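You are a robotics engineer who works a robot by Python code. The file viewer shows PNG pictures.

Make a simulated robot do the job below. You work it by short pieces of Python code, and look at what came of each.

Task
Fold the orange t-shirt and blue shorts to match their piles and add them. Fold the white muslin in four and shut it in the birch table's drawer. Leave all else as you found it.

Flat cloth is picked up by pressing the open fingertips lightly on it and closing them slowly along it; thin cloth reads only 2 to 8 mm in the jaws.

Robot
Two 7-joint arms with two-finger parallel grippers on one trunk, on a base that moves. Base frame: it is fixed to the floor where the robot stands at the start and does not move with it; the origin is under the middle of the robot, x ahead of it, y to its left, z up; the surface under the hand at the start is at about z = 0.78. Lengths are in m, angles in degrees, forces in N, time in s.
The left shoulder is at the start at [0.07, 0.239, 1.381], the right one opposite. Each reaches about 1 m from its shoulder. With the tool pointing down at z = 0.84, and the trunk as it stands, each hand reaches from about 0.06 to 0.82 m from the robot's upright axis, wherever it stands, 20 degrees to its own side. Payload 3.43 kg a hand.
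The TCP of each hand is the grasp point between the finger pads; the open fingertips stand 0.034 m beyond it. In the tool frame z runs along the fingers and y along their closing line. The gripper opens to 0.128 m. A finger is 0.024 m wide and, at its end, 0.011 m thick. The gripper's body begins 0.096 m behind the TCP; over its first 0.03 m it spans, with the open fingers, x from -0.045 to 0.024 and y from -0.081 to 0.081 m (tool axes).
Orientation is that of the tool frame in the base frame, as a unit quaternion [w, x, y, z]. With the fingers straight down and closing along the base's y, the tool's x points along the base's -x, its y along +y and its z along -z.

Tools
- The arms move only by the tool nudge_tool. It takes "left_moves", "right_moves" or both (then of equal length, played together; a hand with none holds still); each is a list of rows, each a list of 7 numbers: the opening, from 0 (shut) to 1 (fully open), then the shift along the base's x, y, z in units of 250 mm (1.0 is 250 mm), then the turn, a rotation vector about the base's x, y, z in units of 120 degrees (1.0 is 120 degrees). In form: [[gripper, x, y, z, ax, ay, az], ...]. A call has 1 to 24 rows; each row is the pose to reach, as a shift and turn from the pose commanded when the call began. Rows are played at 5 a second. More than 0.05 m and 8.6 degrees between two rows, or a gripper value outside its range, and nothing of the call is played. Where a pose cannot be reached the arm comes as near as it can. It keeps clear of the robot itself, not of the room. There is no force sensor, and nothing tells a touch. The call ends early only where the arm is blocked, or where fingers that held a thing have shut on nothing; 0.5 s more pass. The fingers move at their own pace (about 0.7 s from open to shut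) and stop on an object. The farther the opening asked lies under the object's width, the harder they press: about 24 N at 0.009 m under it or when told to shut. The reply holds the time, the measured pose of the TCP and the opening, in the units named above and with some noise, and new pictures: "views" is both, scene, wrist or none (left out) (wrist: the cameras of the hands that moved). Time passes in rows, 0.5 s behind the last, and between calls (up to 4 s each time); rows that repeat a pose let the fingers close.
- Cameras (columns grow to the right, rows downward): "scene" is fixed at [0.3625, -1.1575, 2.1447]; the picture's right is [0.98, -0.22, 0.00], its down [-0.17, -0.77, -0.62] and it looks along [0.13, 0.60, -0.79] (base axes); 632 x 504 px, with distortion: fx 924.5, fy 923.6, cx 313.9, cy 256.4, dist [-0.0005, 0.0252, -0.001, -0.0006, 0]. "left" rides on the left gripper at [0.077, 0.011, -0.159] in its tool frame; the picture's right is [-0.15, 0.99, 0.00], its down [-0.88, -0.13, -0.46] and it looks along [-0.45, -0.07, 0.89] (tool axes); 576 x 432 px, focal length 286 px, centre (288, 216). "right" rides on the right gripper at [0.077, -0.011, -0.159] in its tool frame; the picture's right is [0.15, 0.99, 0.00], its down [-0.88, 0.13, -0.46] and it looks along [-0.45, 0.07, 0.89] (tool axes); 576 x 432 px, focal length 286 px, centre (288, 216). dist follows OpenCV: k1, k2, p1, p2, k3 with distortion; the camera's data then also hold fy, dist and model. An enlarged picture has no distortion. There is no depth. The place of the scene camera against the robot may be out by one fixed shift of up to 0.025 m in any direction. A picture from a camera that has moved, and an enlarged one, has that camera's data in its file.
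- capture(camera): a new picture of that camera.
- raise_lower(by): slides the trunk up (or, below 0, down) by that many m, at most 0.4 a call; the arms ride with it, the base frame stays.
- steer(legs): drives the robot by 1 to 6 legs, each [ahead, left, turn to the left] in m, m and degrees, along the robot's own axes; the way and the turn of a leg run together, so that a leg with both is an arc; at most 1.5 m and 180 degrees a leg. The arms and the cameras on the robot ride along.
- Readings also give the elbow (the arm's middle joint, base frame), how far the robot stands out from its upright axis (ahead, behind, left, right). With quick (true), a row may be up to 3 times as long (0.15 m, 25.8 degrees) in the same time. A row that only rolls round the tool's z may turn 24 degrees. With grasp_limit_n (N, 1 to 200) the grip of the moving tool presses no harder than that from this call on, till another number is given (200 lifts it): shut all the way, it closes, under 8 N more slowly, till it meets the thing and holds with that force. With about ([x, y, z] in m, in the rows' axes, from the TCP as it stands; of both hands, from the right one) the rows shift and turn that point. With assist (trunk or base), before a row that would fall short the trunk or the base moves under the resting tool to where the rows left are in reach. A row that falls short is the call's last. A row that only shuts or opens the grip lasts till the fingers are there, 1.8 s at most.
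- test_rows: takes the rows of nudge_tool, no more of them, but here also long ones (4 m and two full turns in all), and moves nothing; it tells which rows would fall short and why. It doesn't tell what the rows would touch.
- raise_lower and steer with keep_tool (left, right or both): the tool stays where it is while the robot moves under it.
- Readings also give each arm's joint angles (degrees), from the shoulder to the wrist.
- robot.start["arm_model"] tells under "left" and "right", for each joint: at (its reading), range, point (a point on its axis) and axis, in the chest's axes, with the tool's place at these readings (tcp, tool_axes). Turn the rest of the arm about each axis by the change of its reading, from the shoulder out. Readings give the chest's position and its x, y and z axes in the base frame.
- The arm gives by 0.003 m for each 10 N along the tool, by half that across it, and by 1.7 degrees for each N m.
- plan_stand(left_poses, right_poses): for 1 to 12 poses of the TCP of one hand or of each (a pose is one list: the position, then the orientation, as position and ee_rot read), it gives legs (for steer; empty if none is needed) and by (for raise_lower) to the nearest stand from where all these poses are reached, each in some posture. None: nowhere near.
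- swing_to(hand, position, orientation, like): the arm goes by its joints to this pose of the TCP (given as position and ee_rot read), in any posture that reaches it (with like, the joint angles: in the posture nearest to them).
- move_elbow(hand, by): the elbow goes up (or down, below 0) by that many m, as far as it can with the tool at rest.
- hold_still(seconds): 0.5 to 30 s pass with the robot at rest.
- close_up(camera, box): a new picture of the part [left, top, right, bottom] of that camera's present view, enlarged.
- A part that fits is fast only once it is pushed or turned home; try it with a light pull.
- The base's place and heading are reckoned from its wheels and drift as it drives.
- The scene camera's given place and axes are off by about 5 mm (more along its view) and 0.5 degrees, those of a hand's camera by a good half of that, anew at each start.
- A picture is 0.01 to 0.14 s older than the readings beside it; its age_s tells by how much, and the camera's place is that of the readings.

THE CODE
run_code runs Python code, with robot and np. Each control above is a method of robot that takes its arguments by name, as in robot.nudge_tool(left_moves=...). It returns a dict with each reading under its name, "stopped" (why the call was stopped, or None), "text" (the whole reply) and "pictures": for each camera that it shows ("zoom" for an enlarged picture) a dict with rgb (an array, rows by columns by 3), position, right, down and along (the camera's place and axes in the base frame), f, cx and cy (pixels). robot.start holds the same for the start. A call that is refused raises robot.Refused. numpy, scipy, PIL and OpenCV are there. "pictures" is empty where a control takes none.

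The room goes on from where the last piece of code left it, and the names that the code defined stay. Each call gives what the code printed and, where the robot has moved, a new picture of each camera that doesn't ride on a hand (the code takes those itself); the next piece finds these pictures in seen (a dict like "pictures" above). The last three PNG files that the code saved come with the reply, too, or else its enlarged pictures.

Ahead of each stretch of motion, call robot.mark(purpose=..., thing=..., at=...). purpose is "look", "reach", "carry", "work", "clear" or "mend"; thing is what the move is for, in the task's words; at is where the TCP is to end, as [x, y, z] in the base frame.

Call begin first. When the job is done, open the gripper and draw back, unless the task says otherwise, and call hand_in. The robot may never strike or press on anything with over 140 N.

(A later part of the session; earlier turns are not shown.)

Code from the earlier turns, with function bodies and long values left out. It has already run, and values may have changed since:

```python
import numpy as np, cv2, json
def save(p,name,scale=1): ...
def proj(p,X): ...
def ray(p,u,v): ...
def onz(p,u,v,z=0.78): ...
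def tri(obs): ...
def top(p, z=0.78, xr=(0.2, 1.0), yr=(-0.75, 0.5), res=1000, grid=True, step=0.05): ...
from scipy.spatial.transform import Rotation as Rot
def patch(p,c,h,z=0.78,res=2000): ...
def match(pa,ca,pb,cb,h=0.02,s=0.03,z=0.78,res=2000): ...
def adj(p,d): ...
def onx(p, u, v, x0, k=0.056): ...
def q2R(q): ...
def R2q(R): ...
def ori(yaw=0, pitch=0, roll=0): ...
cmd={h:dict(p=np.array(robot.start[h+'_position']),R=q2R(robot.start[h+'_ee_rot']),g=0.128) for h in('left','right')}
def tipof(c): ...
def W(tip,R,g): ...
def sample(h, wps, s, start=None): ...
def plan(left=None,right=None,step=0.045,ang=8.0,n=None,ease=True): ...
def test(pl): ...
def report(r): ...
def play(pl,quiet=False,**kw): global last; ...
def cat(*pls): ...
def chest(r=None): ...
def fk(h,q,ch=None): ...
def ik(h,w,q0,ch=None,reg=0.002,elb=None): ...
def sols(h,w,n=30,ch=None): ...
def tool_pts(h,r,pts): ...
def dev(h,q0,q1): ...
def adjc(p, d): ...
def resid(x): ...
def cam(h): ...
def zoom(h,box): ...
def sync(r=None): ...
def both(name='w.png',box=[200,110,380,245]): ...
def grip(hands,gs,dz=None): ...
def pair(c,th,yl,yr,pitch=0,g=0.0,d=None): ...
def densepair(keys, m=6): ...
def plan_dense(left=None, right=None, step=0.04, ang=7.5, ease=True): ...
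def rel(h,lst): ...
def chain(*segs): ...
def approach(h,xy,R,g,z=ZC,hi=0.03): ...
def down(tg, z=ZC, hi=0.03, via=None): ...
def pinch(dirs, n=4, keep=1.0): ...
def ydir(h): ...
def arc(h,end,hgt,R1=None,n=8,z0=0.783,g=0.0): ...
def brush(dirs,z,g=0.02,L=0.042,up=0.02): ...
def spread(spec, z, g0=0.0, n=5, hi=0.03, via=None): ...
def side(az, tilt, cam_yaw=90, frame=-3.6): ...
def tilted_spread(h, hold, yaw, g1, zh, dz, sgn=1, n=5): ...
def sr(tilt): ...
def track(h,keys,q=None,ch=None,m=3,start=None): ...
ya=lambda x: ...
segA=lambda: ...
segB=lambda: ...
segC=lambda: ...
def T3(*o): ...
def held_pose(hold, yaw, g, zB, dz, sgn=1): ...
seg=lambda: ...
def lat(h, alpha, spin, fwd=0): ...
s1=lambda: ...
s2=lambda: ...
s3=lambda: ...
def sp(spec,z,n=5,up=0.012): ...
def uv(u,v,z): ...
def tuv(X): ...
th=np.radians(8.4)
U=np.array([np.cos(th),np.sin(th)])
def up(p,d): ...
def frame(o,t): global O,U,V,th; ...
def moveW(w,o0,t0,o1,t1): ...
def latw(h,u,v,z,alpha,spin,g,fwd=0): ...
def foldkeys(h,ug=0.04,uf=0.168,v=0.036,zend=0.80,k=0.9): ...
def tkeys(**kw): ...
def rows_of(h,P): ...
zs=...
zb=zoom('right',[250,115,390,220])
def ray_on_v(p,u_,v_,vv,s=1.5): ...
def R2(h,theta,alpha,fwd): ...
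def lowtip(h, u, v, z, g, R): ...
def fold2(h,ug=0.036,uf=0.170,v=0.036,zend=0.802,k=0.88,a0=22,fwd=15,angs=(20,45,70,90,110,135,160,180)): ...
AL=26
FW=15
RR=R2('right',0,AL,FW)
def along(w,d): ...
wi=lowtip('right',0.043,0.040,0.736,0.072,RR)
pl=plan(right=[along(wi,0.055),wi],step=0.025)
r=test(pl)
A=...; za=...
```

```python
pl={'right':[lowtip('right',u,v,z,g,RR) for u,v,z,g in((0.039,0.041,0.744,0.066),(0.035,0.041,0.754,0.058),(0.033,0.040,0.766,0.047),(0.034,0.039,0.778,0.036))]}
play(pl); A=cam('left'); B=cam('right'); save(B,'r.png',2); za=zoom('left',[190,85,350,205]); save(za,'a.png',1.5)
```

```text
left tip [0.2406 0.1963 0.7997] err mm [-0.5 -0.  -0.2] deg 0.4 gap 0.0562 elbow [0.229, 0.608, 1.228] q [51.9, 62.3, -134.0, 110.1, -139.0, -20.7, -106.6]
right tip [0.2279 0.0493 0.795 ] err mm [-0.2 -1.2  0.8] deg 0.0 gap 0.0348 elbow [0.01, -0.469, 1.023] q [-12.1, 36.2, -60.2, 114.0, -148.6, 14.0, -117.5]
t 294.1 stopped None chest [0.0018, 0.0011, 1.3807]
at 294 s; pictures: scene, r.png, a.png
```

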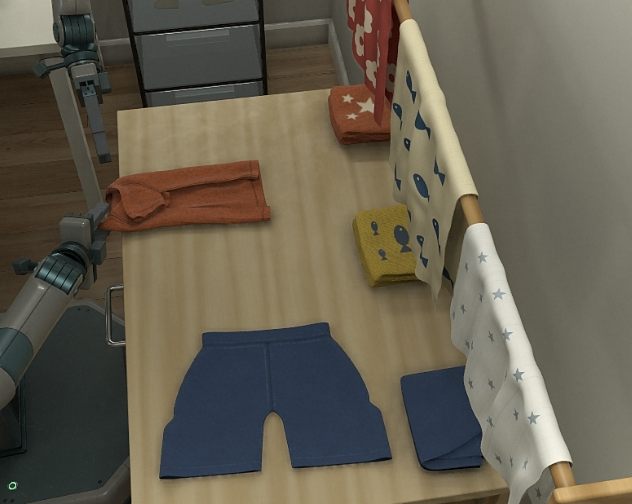

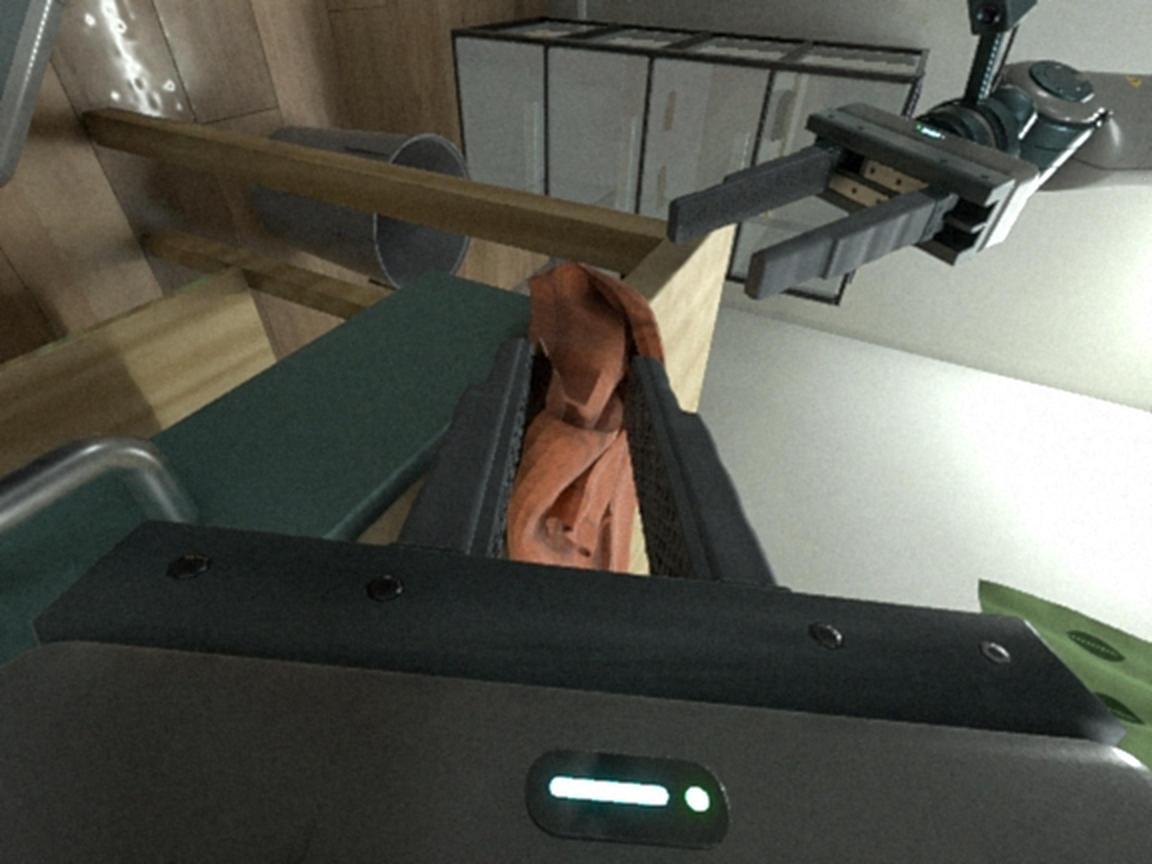

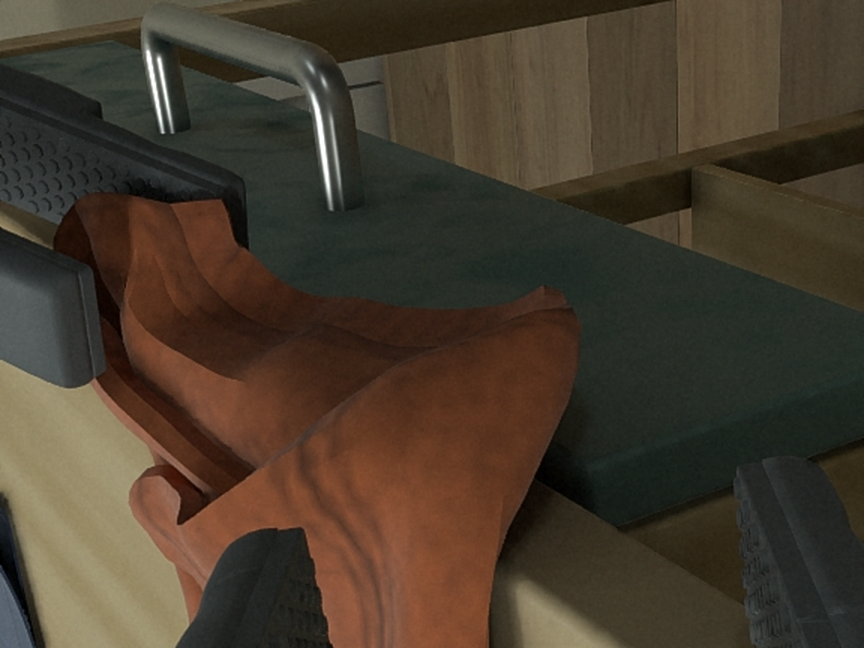

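```python
zb=zoom('right',[230,125,370,285]); save(zb,'b.png',1.5)
R=cmd['right']['R']; t=tipof(cmd['right']); y=R.apply([0,1,0]); y=y if y[2]>0 else -y
low=t-y*0.0174
def onplane(p,u_,v_,P0,n,s=1.5):
    c=np.array(p['position']); d=onz(p,u_/s,v_/s,0.6)-c; k=((P0-c)@n)/(d@n); return c+k*d
for pt in((220,200),(243,182),(247,245),(175,203)):
    X=onplane(za,*pt,low+y*0.001,y); print(pt,tuv(X),(R.inv().apply(X-low)).round(4))
print(tuv(T3((za,547,288,1.5),(B,530,280,2))))
```

```text
(220, 200) [ 0.0226 -0.0313  0.7776] [0.013  0.001  0.0042]
(243, 182) [ 0.0183 -0.0243  0.7748] [0.019  0.001  0.0105]
(247, 245) [ 0.0316 -0.0278  0.7748] [0.0052 0.001  0.0106]
(175, 203) [ 0.0245 -0.043   0.7829] [ 0.0082  0.001  -0.0079]
[0.2319 0.1101 0.7396] [0.0012 0.0012]
[0.0362 0.0284 0.7396]
at 294 s; pictures: b.png
```

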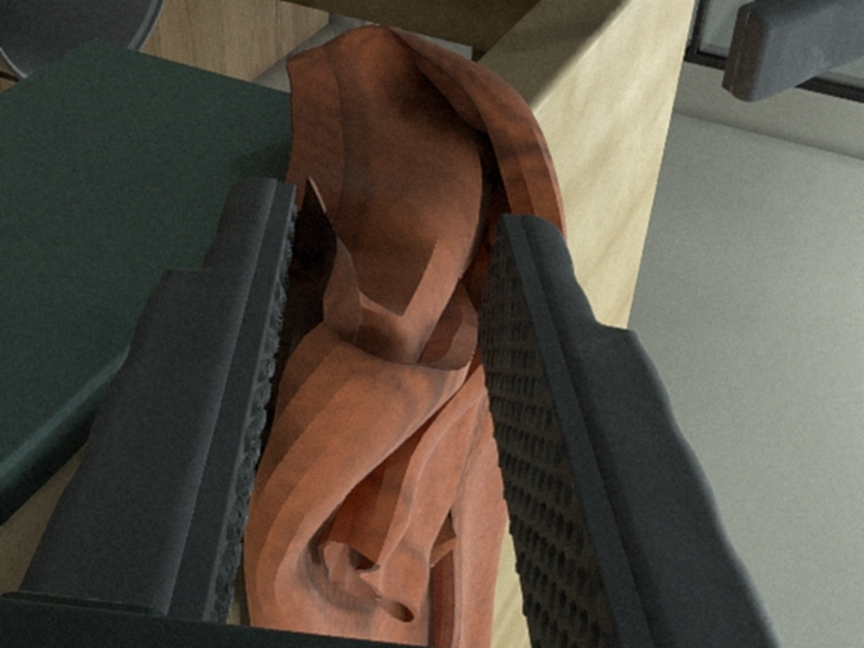

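```python
pl={'right':[lowtip('right',u,v,z,g,RR) for u,v,z,g in((0.027,0.041,0.781,0.036),(0.017,0.044,0.785,0.036),(0.009,0.046,0.788,0.036))]}
play(pl); A=cam('left'); B=cam('right'); za=zoom('left',[190,70,350,205]); save(za,'a.png',1.5); zb=zoom('right',[220,125,400,285]); save(zb,'b.png',1.5)
```

```text
left tip [0.2405 0.1964 0.7997] err mm [-0.5  0.1 -0.2] deg 0.5 gap 0.0562 elbow [0.229, 0.608, 1.228] q [51.9, 62.3, -134.0, 110.0, -139.0, -20.7, -106.6]
right tip [0.2032 0.0442 0.8044] err mm [ 0.5 -0.7  0.3] deg 0.1 gap 0.0348 elbow [-0.023, -0.471, 1.031] q [-17.7, 36.2, -56.6, 116.6, -146.3, 15.3, -123.3]
t 295.2 stopped None chest [0.0014, 0.0012, 1.3811]
at 296 s; pictures: scene, a.png, b.png
```

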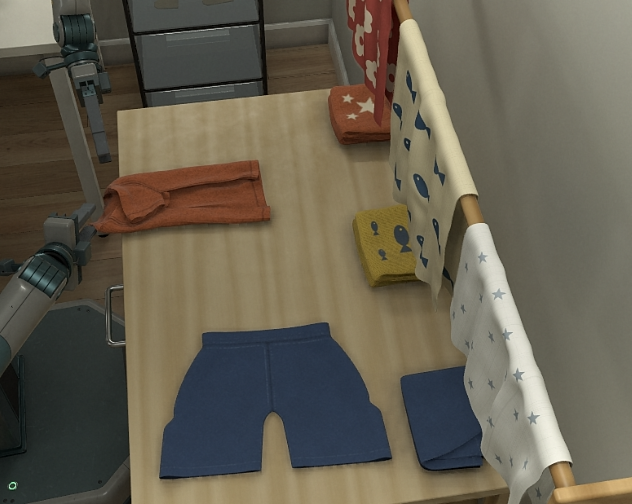

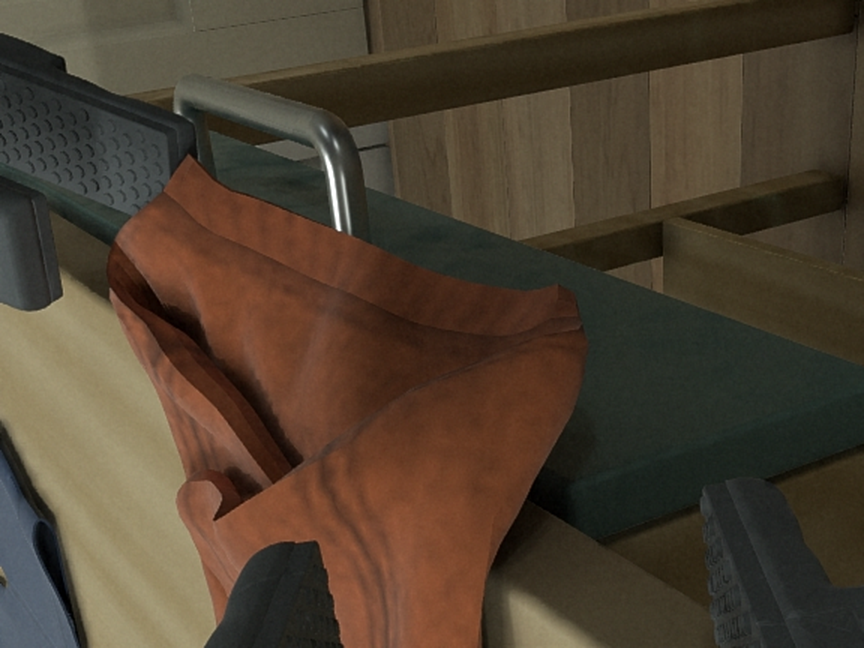

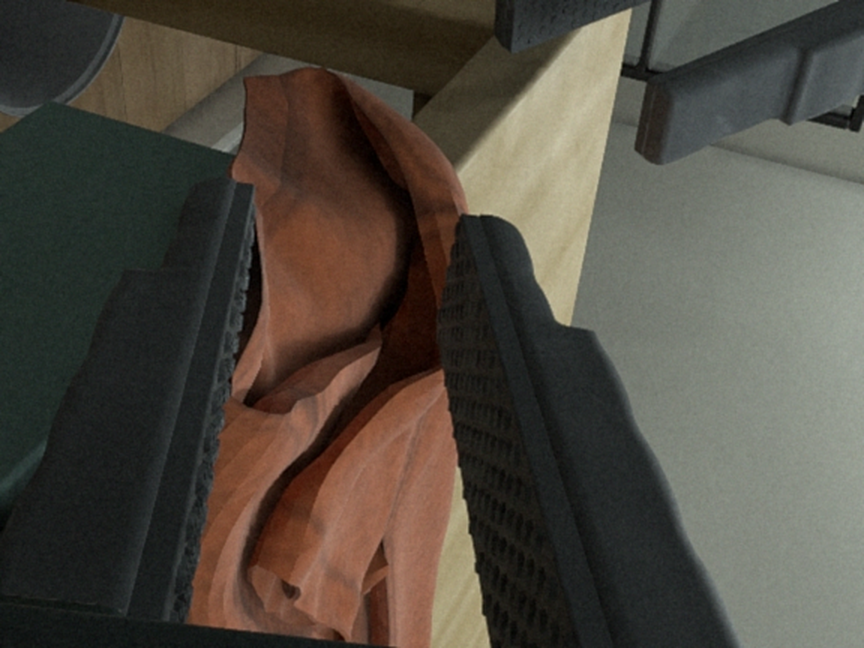

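```python
print(tuv(T3((za,557,287,1.5),(zb,245,77,1.5)))); print(tuv(T3((za,585,340,1.5),(zb,300,70,1.5))))
pl={'right':[lowtip('right',u,v,z,g,RR) for u,v,z,g in((0.014,0.044,0.781,0.04),(0.030,0.038,0.774,0.044),(0.043,0.034,0.772,0.046),(0.043,0.033,0.779,0.038))]}
play(pl); A=cam('left'); B=cam('right'); za=zoom('left',[190,70,350,205]); save(za,'a.png',1.5); zb=zoom('right',[220,125,400,285]); save(zb,'b.png',1.5)
```

```text
[0.2216 0.1196 0.7388] [0.0008 0.0008]
[0.0253 0.0373 0.7388]
[0.2275 0.1374 0.7448] [0.0004 0.0004]
[0.0301 0.0554 0.7448]
left tip [0.2406 0.1965 0.7997] err mm [-0.4  0.2 -0.2] deg 0.5 gap 0.0562 elbow [0.229, 0.608, 1.228] q [51.9, 62.3, -133.9, 110.0, -139.0, -20.7, -106.6]
right tip [0.2371 0.0553 0.7963] err mm [-0.4 -0.9  0.3] deg 0.3 gap 0.0381 elbow [0.002, -0.457, 1.017] q [-13.3, 34.1, -56.8, 113.9, -141.8, 16.9, -125.1]
t 297.4 stopped None chest [0.0019, 0.0012, 1.3812]
at 299 s; pictures: scene, a.png, b.png
```

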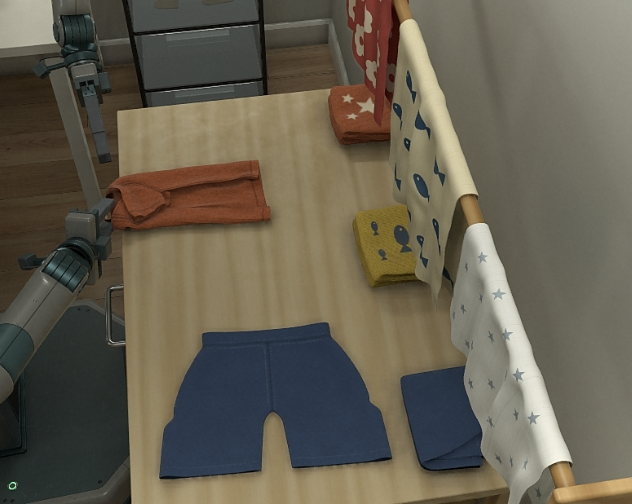

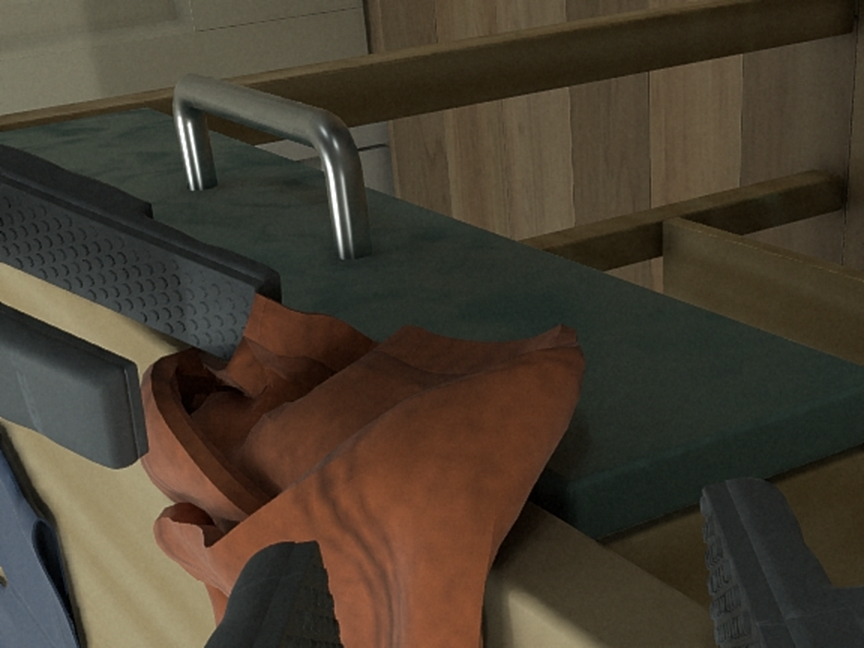

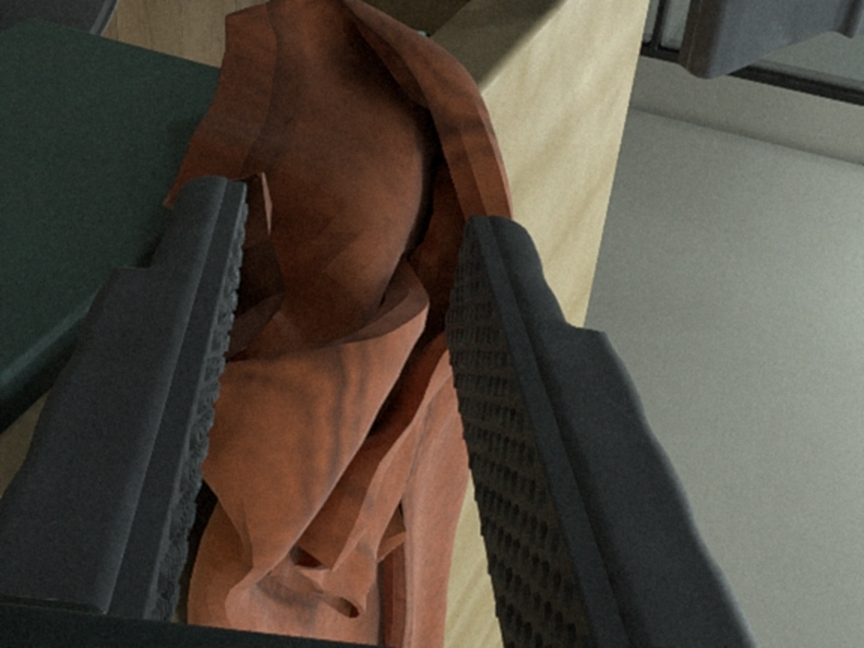

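```python
robot.mark(purpose='mend',thing='orange t-shirt, right collar point',at=uv(0.0,-0.075,0.805))
pl={'right':[lowtip('right',u,v,z,g,RR) for u,v,z,g in((0.034,0.036,0.781,0.036),(0.022,0.041,0.785,0.03),(0.014,0.043,0.787,0.02),(0.013,0.043,0.787,0.008),(0.013,0.043,0.787,0.0))]}
play(pl); A=cam('left'); B=cam('right'); za=zoom('left',[190,70,350,205]); save(za,'a.png',1.5); zb=zoom('right',[220,125,400,285]); save(zb,'b.png',1.5)
```

```text
left tip [0.2408 0.1962 0.7997] err mm [-0.3 -0.1 -0.2] deg 0.4 gap 0.0562 elbow [0.229, 0.608, 1.228] q [51.9, 62.3, -133.9, 110.0, -139.0, -20.7, -106.6]
right tip [0.2039 0.0397 0.7878] err mm [-0.4 -0.6  0.8] deg 0.2 gap 0.0014 elbow [-0.015, -0.472, 1.031] q [-16.4, 36.6, -58.2, 113.4, -142.6, 11.9, -126.6]
t 300.2 stopped None chest [0.0018, 0.001, 1.3812]
at 300 s; pictures: scene, a.png, b.png
```

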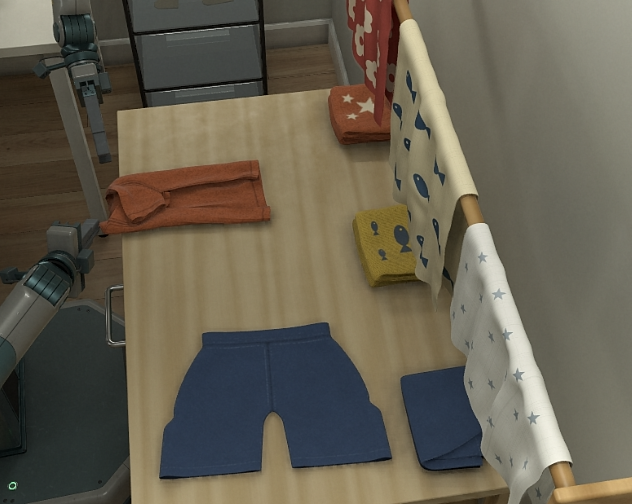

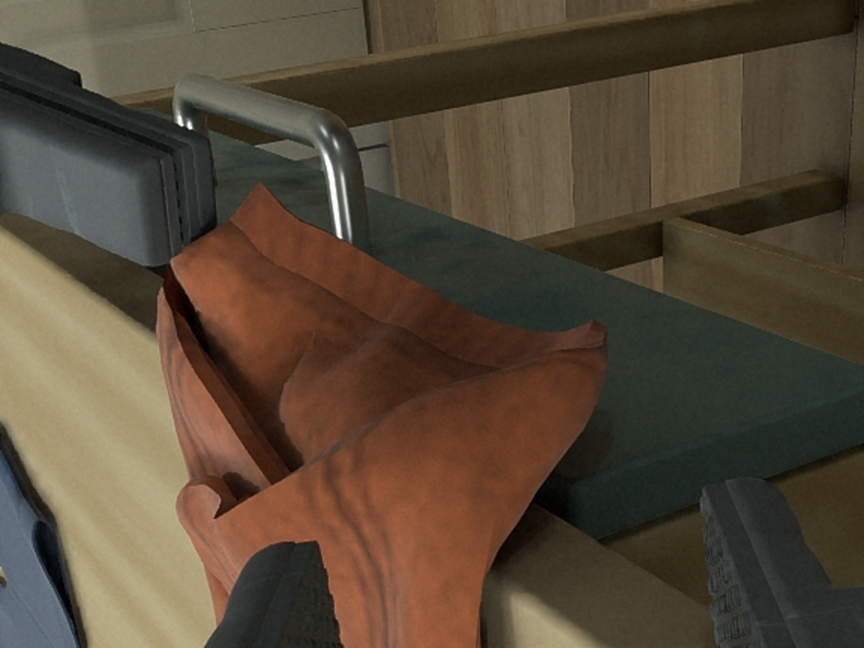

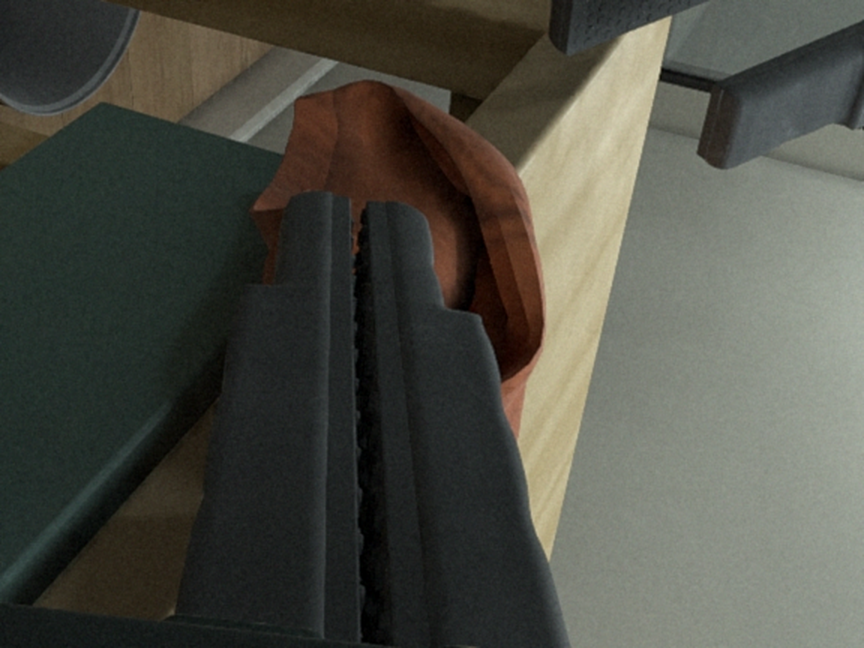

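```python
print('R collar',tuv(T3((za,261,182,1.5),(zb,252,210,1.5))))
print('L collar',tuv(T3((za,595,322,1.5),(zb,295,98,1.5))))
print('L sh',tuv(T3((za,607,358,1.5),(zb,345,85,1.5))))
print([ray_on_v(za,170,263,vv) for vv in (-0.06,-0.07)])
```

```text
[0.2027 0.0435 0.7673] [0.0001 0.0001]
R collar [ 0.0112 -0.0398  0.7673]
[0.2299 0.1224 0.732 ] [0.0006 0.0006]
L collar [0.0334 0.0405 0.732 ]
[0.2323 0.1369 0.7392] [0.0001 0.0001]
L sh [0.0349 0.0552 0.7392]
[array([ 0.0299, -0.06  ,  0.7858]), array([ 0.0327, -0.07  ,  0.7825])]
at 300 s; pictures: none, as the robot has not moved
```

```python
robot.mark(purpose='reach',thing='orange t-shirt, right shoulder',at=uv(0.036,-0.064,0.80))
pl=plan(right=[lowtip('right',0.014,0.092,0.792,0.03,RR),lowtip('right',0.032,0.092,0.772,0.062,RR),lowtip('right',0.045,0.034,0.746,0.064,RR)],step=0.03)
r=test(pl)
if 'every row' in r['text']:
    play(pl); za=zoom('left',[190,70,350,205]); save(za,'a.png',1.5); zb=zoom('right',[220,125,400,285]); save(zb,'b.png',1.5)
```

```text
6 rows: every row is in reach
left tip [0.2407 0.1965 0.7997] err mm [-0.4  0.2 -0.2] deg 0.4 gap 0.0562 elbow [0.229, 0.608, 1.228] q [51.9, 62.3, -133.9, 110.0, -139.0, -20.7, -106.6]
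right tip [0.2409 0.0598 0.7755] err mm [-0.4 -0.7  0.8] deg 0.3 gap 0.0632 elbow [0.014, -0.451, 1.012] q [-11.1, 33.3, -59.3, 109.7, -140.7, 13.9, -125.9]
t 302.4 stopped None chest [0.0019, 0.0013, 1.3812]
at 303 s; pictures: scene, a.png, b.png
```

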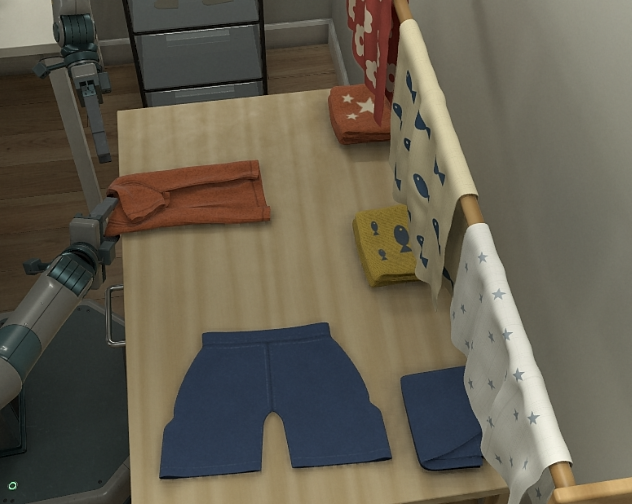

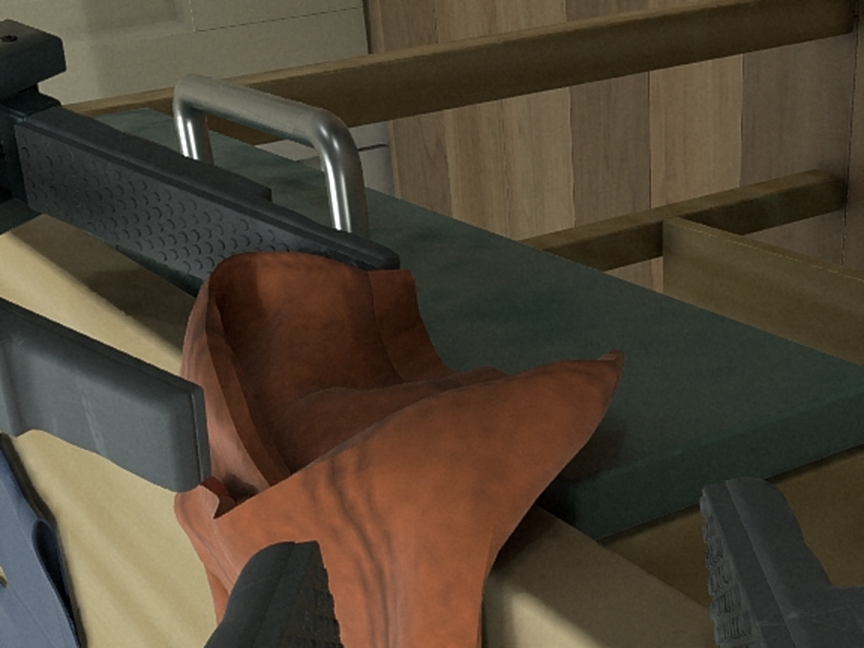

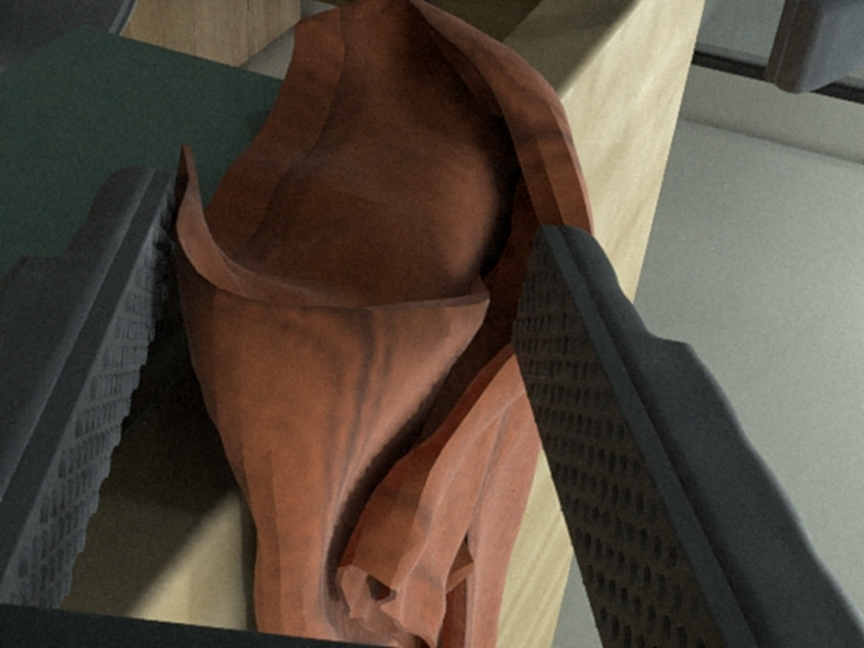

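```python
robot.mark(purpose='mend',thing='orange t-shirt, go to the hem corners',at=uv(0.322,-0.069,0.86))
def Rz(d): return Rot.from_rotvec([0,0,np.radians(d)])
def hemR(h,pitch,lean=19):
    s=1 if h=='left' else -1
    return Rot.from_rotvec([0,0,th])*Rot.from_rotvec([0,-np.radians(pitch),0])*ori(s*90,0,-s*lean)
VH={'left':0.052,'right':-0.058}
pl=plan(right=[lowtip('right',0.036,0.075,0.752,0.064,RR),lowtip('right',0.03,0.115,0.785,0.06,RR),W(uv(0.12,-0.11,0.87),ori(-35,5,45),0.04),W(uv(0.27,-0.07,0.86),ori(-80,0,24),0.028),W(uv(0.322,VH['right'],0.825),hemR('right',0),0.028)],
        left=[W(uv(0.045,0.12,0.812),cmd['left']['R'],0.055),W(uv(0.07,0.125,0.84),ori(8,5,-52),0.05),W(uv(0.16,0.11,0.87),ori(38,3,-38),0.04),W(uv(0.28,0.068,0.86),ori(75,0,-24),0.028),W(uv(0.322,VH['left'],0.825),hemR('left',0),0.028)])
r=test(pl)
def simfold(ug=0.308,ue=0.045,du=0.11,k=0.42):
    K={}
    for h in VH:
        K[h]=[W(uv(0.322,VH[h],0.79),hemR(h,0),0),W(uv(ug+du,VH[h],0.80),hemR(h,-10),0)]
        for a in (45,90,135,180):
            t=np.radians(a); K[h].append(W(uv(du+(ug+ue)/2+(ug-ue)/2*np.cos(t),VH[h],0.80+k*(ug-ue)*np.sin(t)),hemR(h,-10+45*(a/180)),0))
    return K
K=simfold(); tkeys(**{h:pl[h][::2][:12]+[pl[h][-1]]+K[h] for h in K})
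```

```text
16 rows: every row is in reach
right hand would fall short: row 14, 15 (row 14: joint 5 at its end (1 is at the shoulder); short by 0.007 m and 1.0 degrees; another posture of the arm reaches the last pose; with assist the robot looks for a place from which the rows are in reach)
at 303 s; pictures: scene
```

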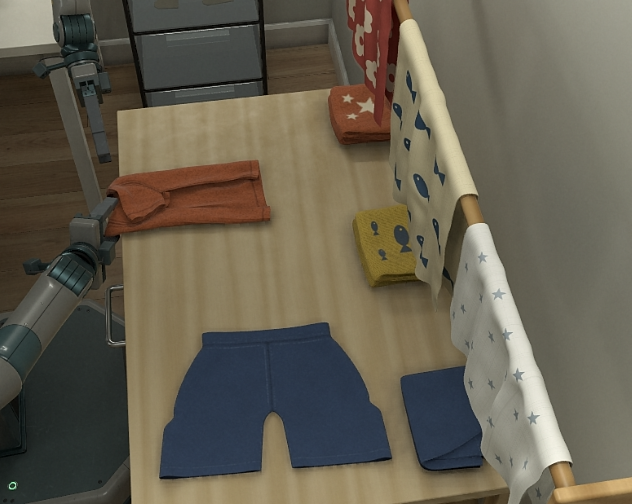

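```python
play(pl); A=cam('left'); B=cam('right'); save(A,'l.png',2); save(B,'r.png',2)
save(np.hstack([top(p,0.786,xr=(0.22,0.60),yr=(-0.08,0.2),res=2000,step=0.02) for p in (A,B)]),'t.png')
```

```text
left tip [0.5173 0.1162 0.8251] err mm [-1.   0.6  0.1] deg 0.5 gap 0.0289 elbow [0.394, 0.479, 1.231] q [66.5, 38.1, -104.8, 100.8, -105.6, 49.1, -28.5]
right tip [0.5114 0.005  0.8252] err mm [-0.3 -1.   0.2] deg 0.4 gap 0.0289 elbow [0.261, -0.307, 1.002] q [23.5, 12.0, -41.3, 99.6, -142.2, 93.9, -39.0]
t 306.4 stopped None chest [0.0045, 0.0011, 1.3805]
at 306 s; pictures: scene, l.png, r.png, t.png
```

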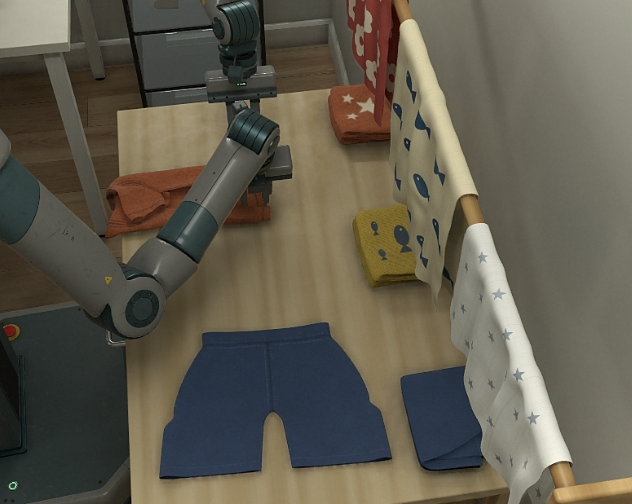

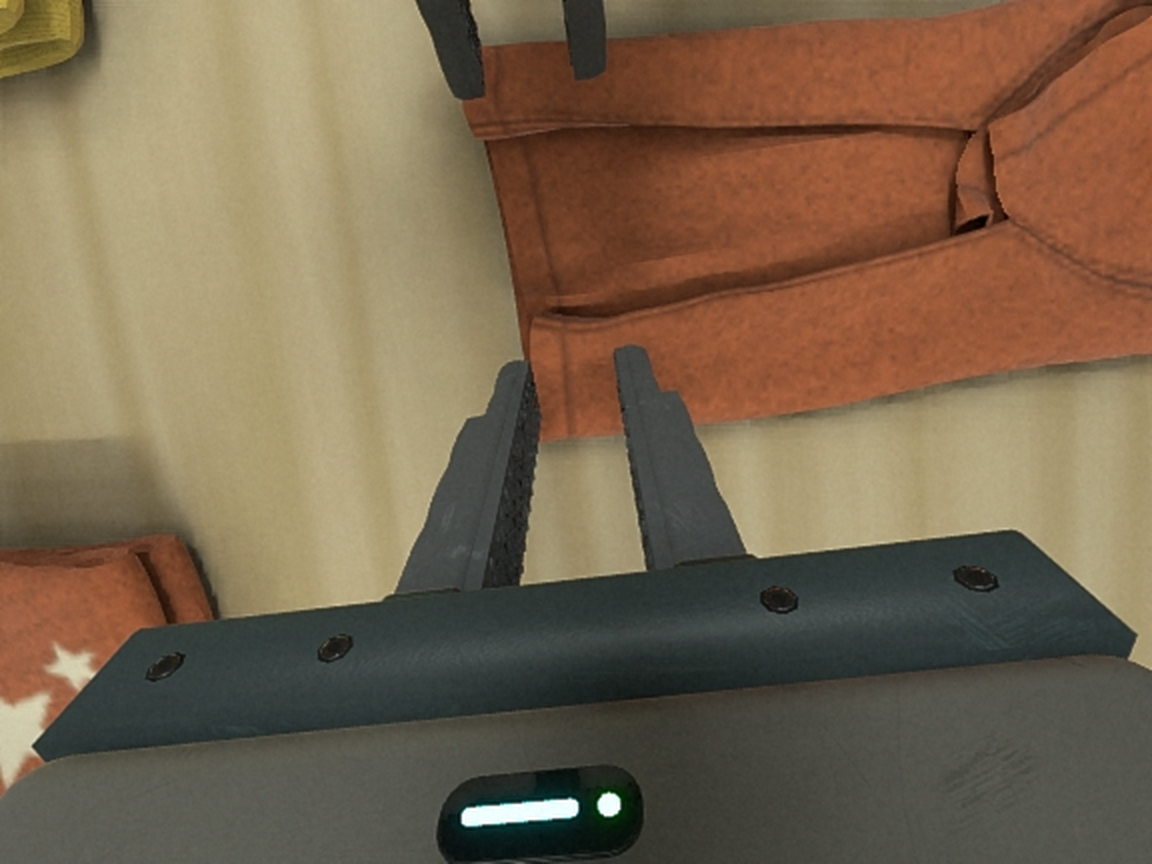

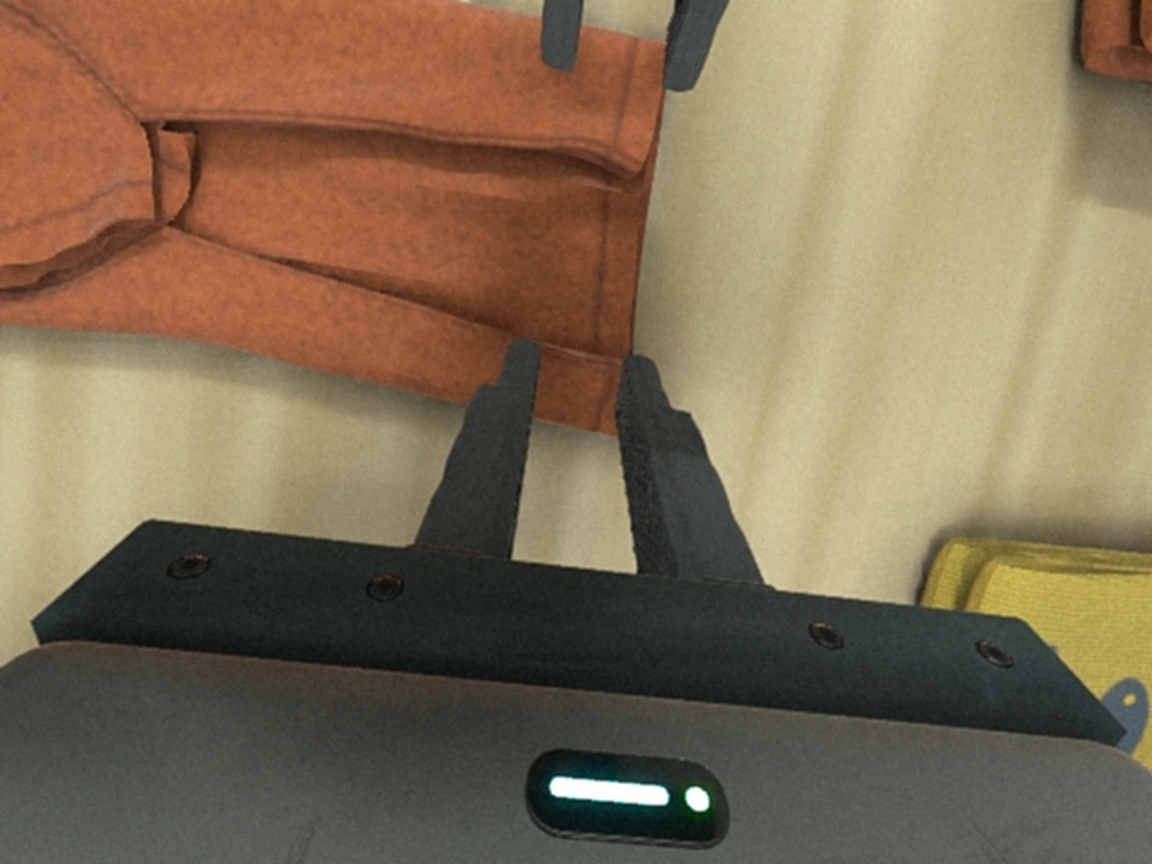

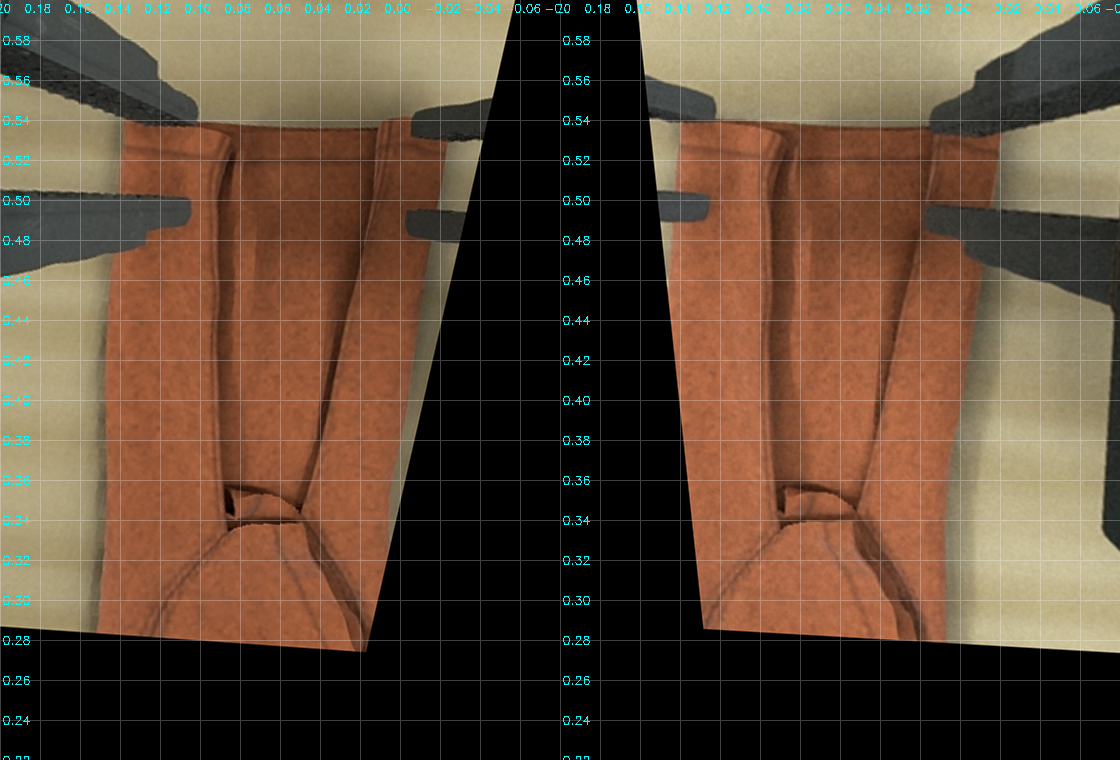

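```python
robot.mark(purpose='reach',thing='orange t-shirt, hem corners',at=[0.507,0.127,0.818])
XY={'left':[0.517,0.1155],'right':[0.5155,0.004]}
pl={h:[W([*XY[h],z],hemR(h,0),0.028) for z in (0.81,0.796,0.789,0.7857)] for h in XY}
play(pl)
pl=pinch({'left':-U,'right':-U},n=4)
play(pl); za,zb=both(box=[210,120,370,240])
```

```text
left tip [0.5168 0.1151 0.7879] err mm [-0.1 -0.3  2.2] deg 0.3 gap 0.0259 elbow [0.391, 0.468, 1.209] q [63.2, 36.4, -105.1, 96.3, -107.0, 46.4, -30.5]
right tip [0.5159 0.0028 0.788 ] err mm [ 0.3 -1.3  2.3] deg 0.2 gap 0.0278 elbow [0.256, -0.308, 0.999] q [22.7, 12.1, -42.5, 94.3, -142.9, 88.3, -41.5]
t 308.4 stopped None chest [0.0038, 0.0007, 1.3805]
left tip [0.5062 0.1159 0.7877] err mm [ 1.4 -0.2  2. ] deg 0.5 gap 0.003 elbow [0.389, 0.472, 1.211] q [63.5, 37.0, -106.2, 98.2, -108.1, 45.8, -28.7]
right tip [0.5059 0.0031 0.7879] err mm [ 2.4 -1.6  2.3] deg 0.1 gap 0.0027 elbow [0.25, -0.31, 0.996] q [21.8, 12.5, -42.9, 96.1, -143.5, 88.9, -40.4]
t 309.7 stopped None chest [0.0043, 0.0008, 1.3799]
at 310 s; pictures: scene, w.png
```

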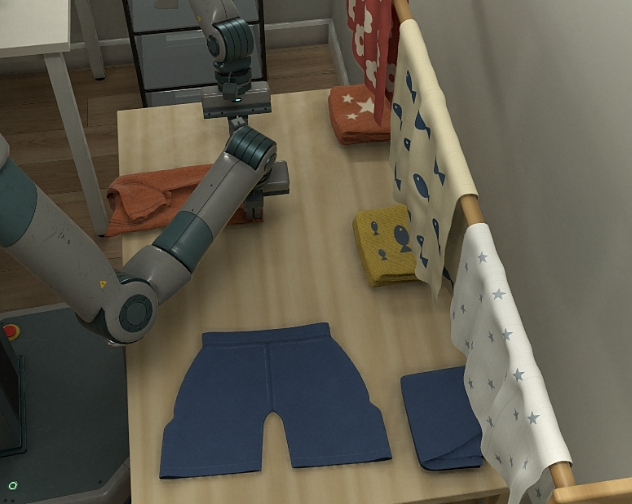

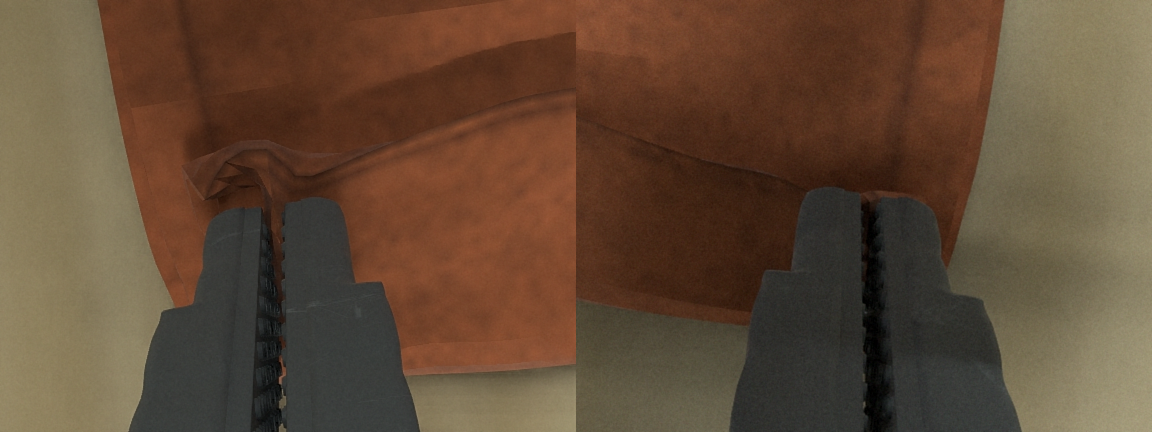

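```python
robot.mark(purpose='work',thing='orange t-shirt, draw back onto the table',at=[0.615,0.12,0.835])
U3=np.r_[U,0]
T={h:tipof(cmd[h]).copy() for h in XY}
pl=plan(**{h:[W(T[h]+U3*0.02+[0,0,0.012],hemR(h,-2),0),W(T[h]+U3*0.11+[0,0,0.02],hemR(h,-8),0)] for h in XY},step=0.022)
r=test(pl)
if 'every row' in r['text']:
    play(pl); A=cam('left'); B=cam('right'); save(A,'l.png',2); save(B,'r.png',2); zs=zoom('scene',[110,120,330,295]); save(zs,'s.png',1.5)
```

```text
7 rows: every row is in reach
left tip [0.6135 0.1089 0.8058] err mm [-1.1 -0.4  0.1] deg 0.4 gap 0.003 elbow [0.432, 0.401, 1.214] q [66.1, 26.4, -99.5, 70.5, -82.5, 58.0, -54.1]
right tip [ 0.6134 -0.0032  0.8057] err mm [ 0.  -1.1 -0. ] deg 0.2 gap 0.0024 elbow [0.347, -0.266, 1.053] q [36.9, 6.3, -38.5, 69.5, -133.8, 90.6, -51.0]
t 311.9 stopped None chest [0.0061, 0.0007, 1.3801]
at 312 s; pictures: scene, l.png, r.png, s.png
```

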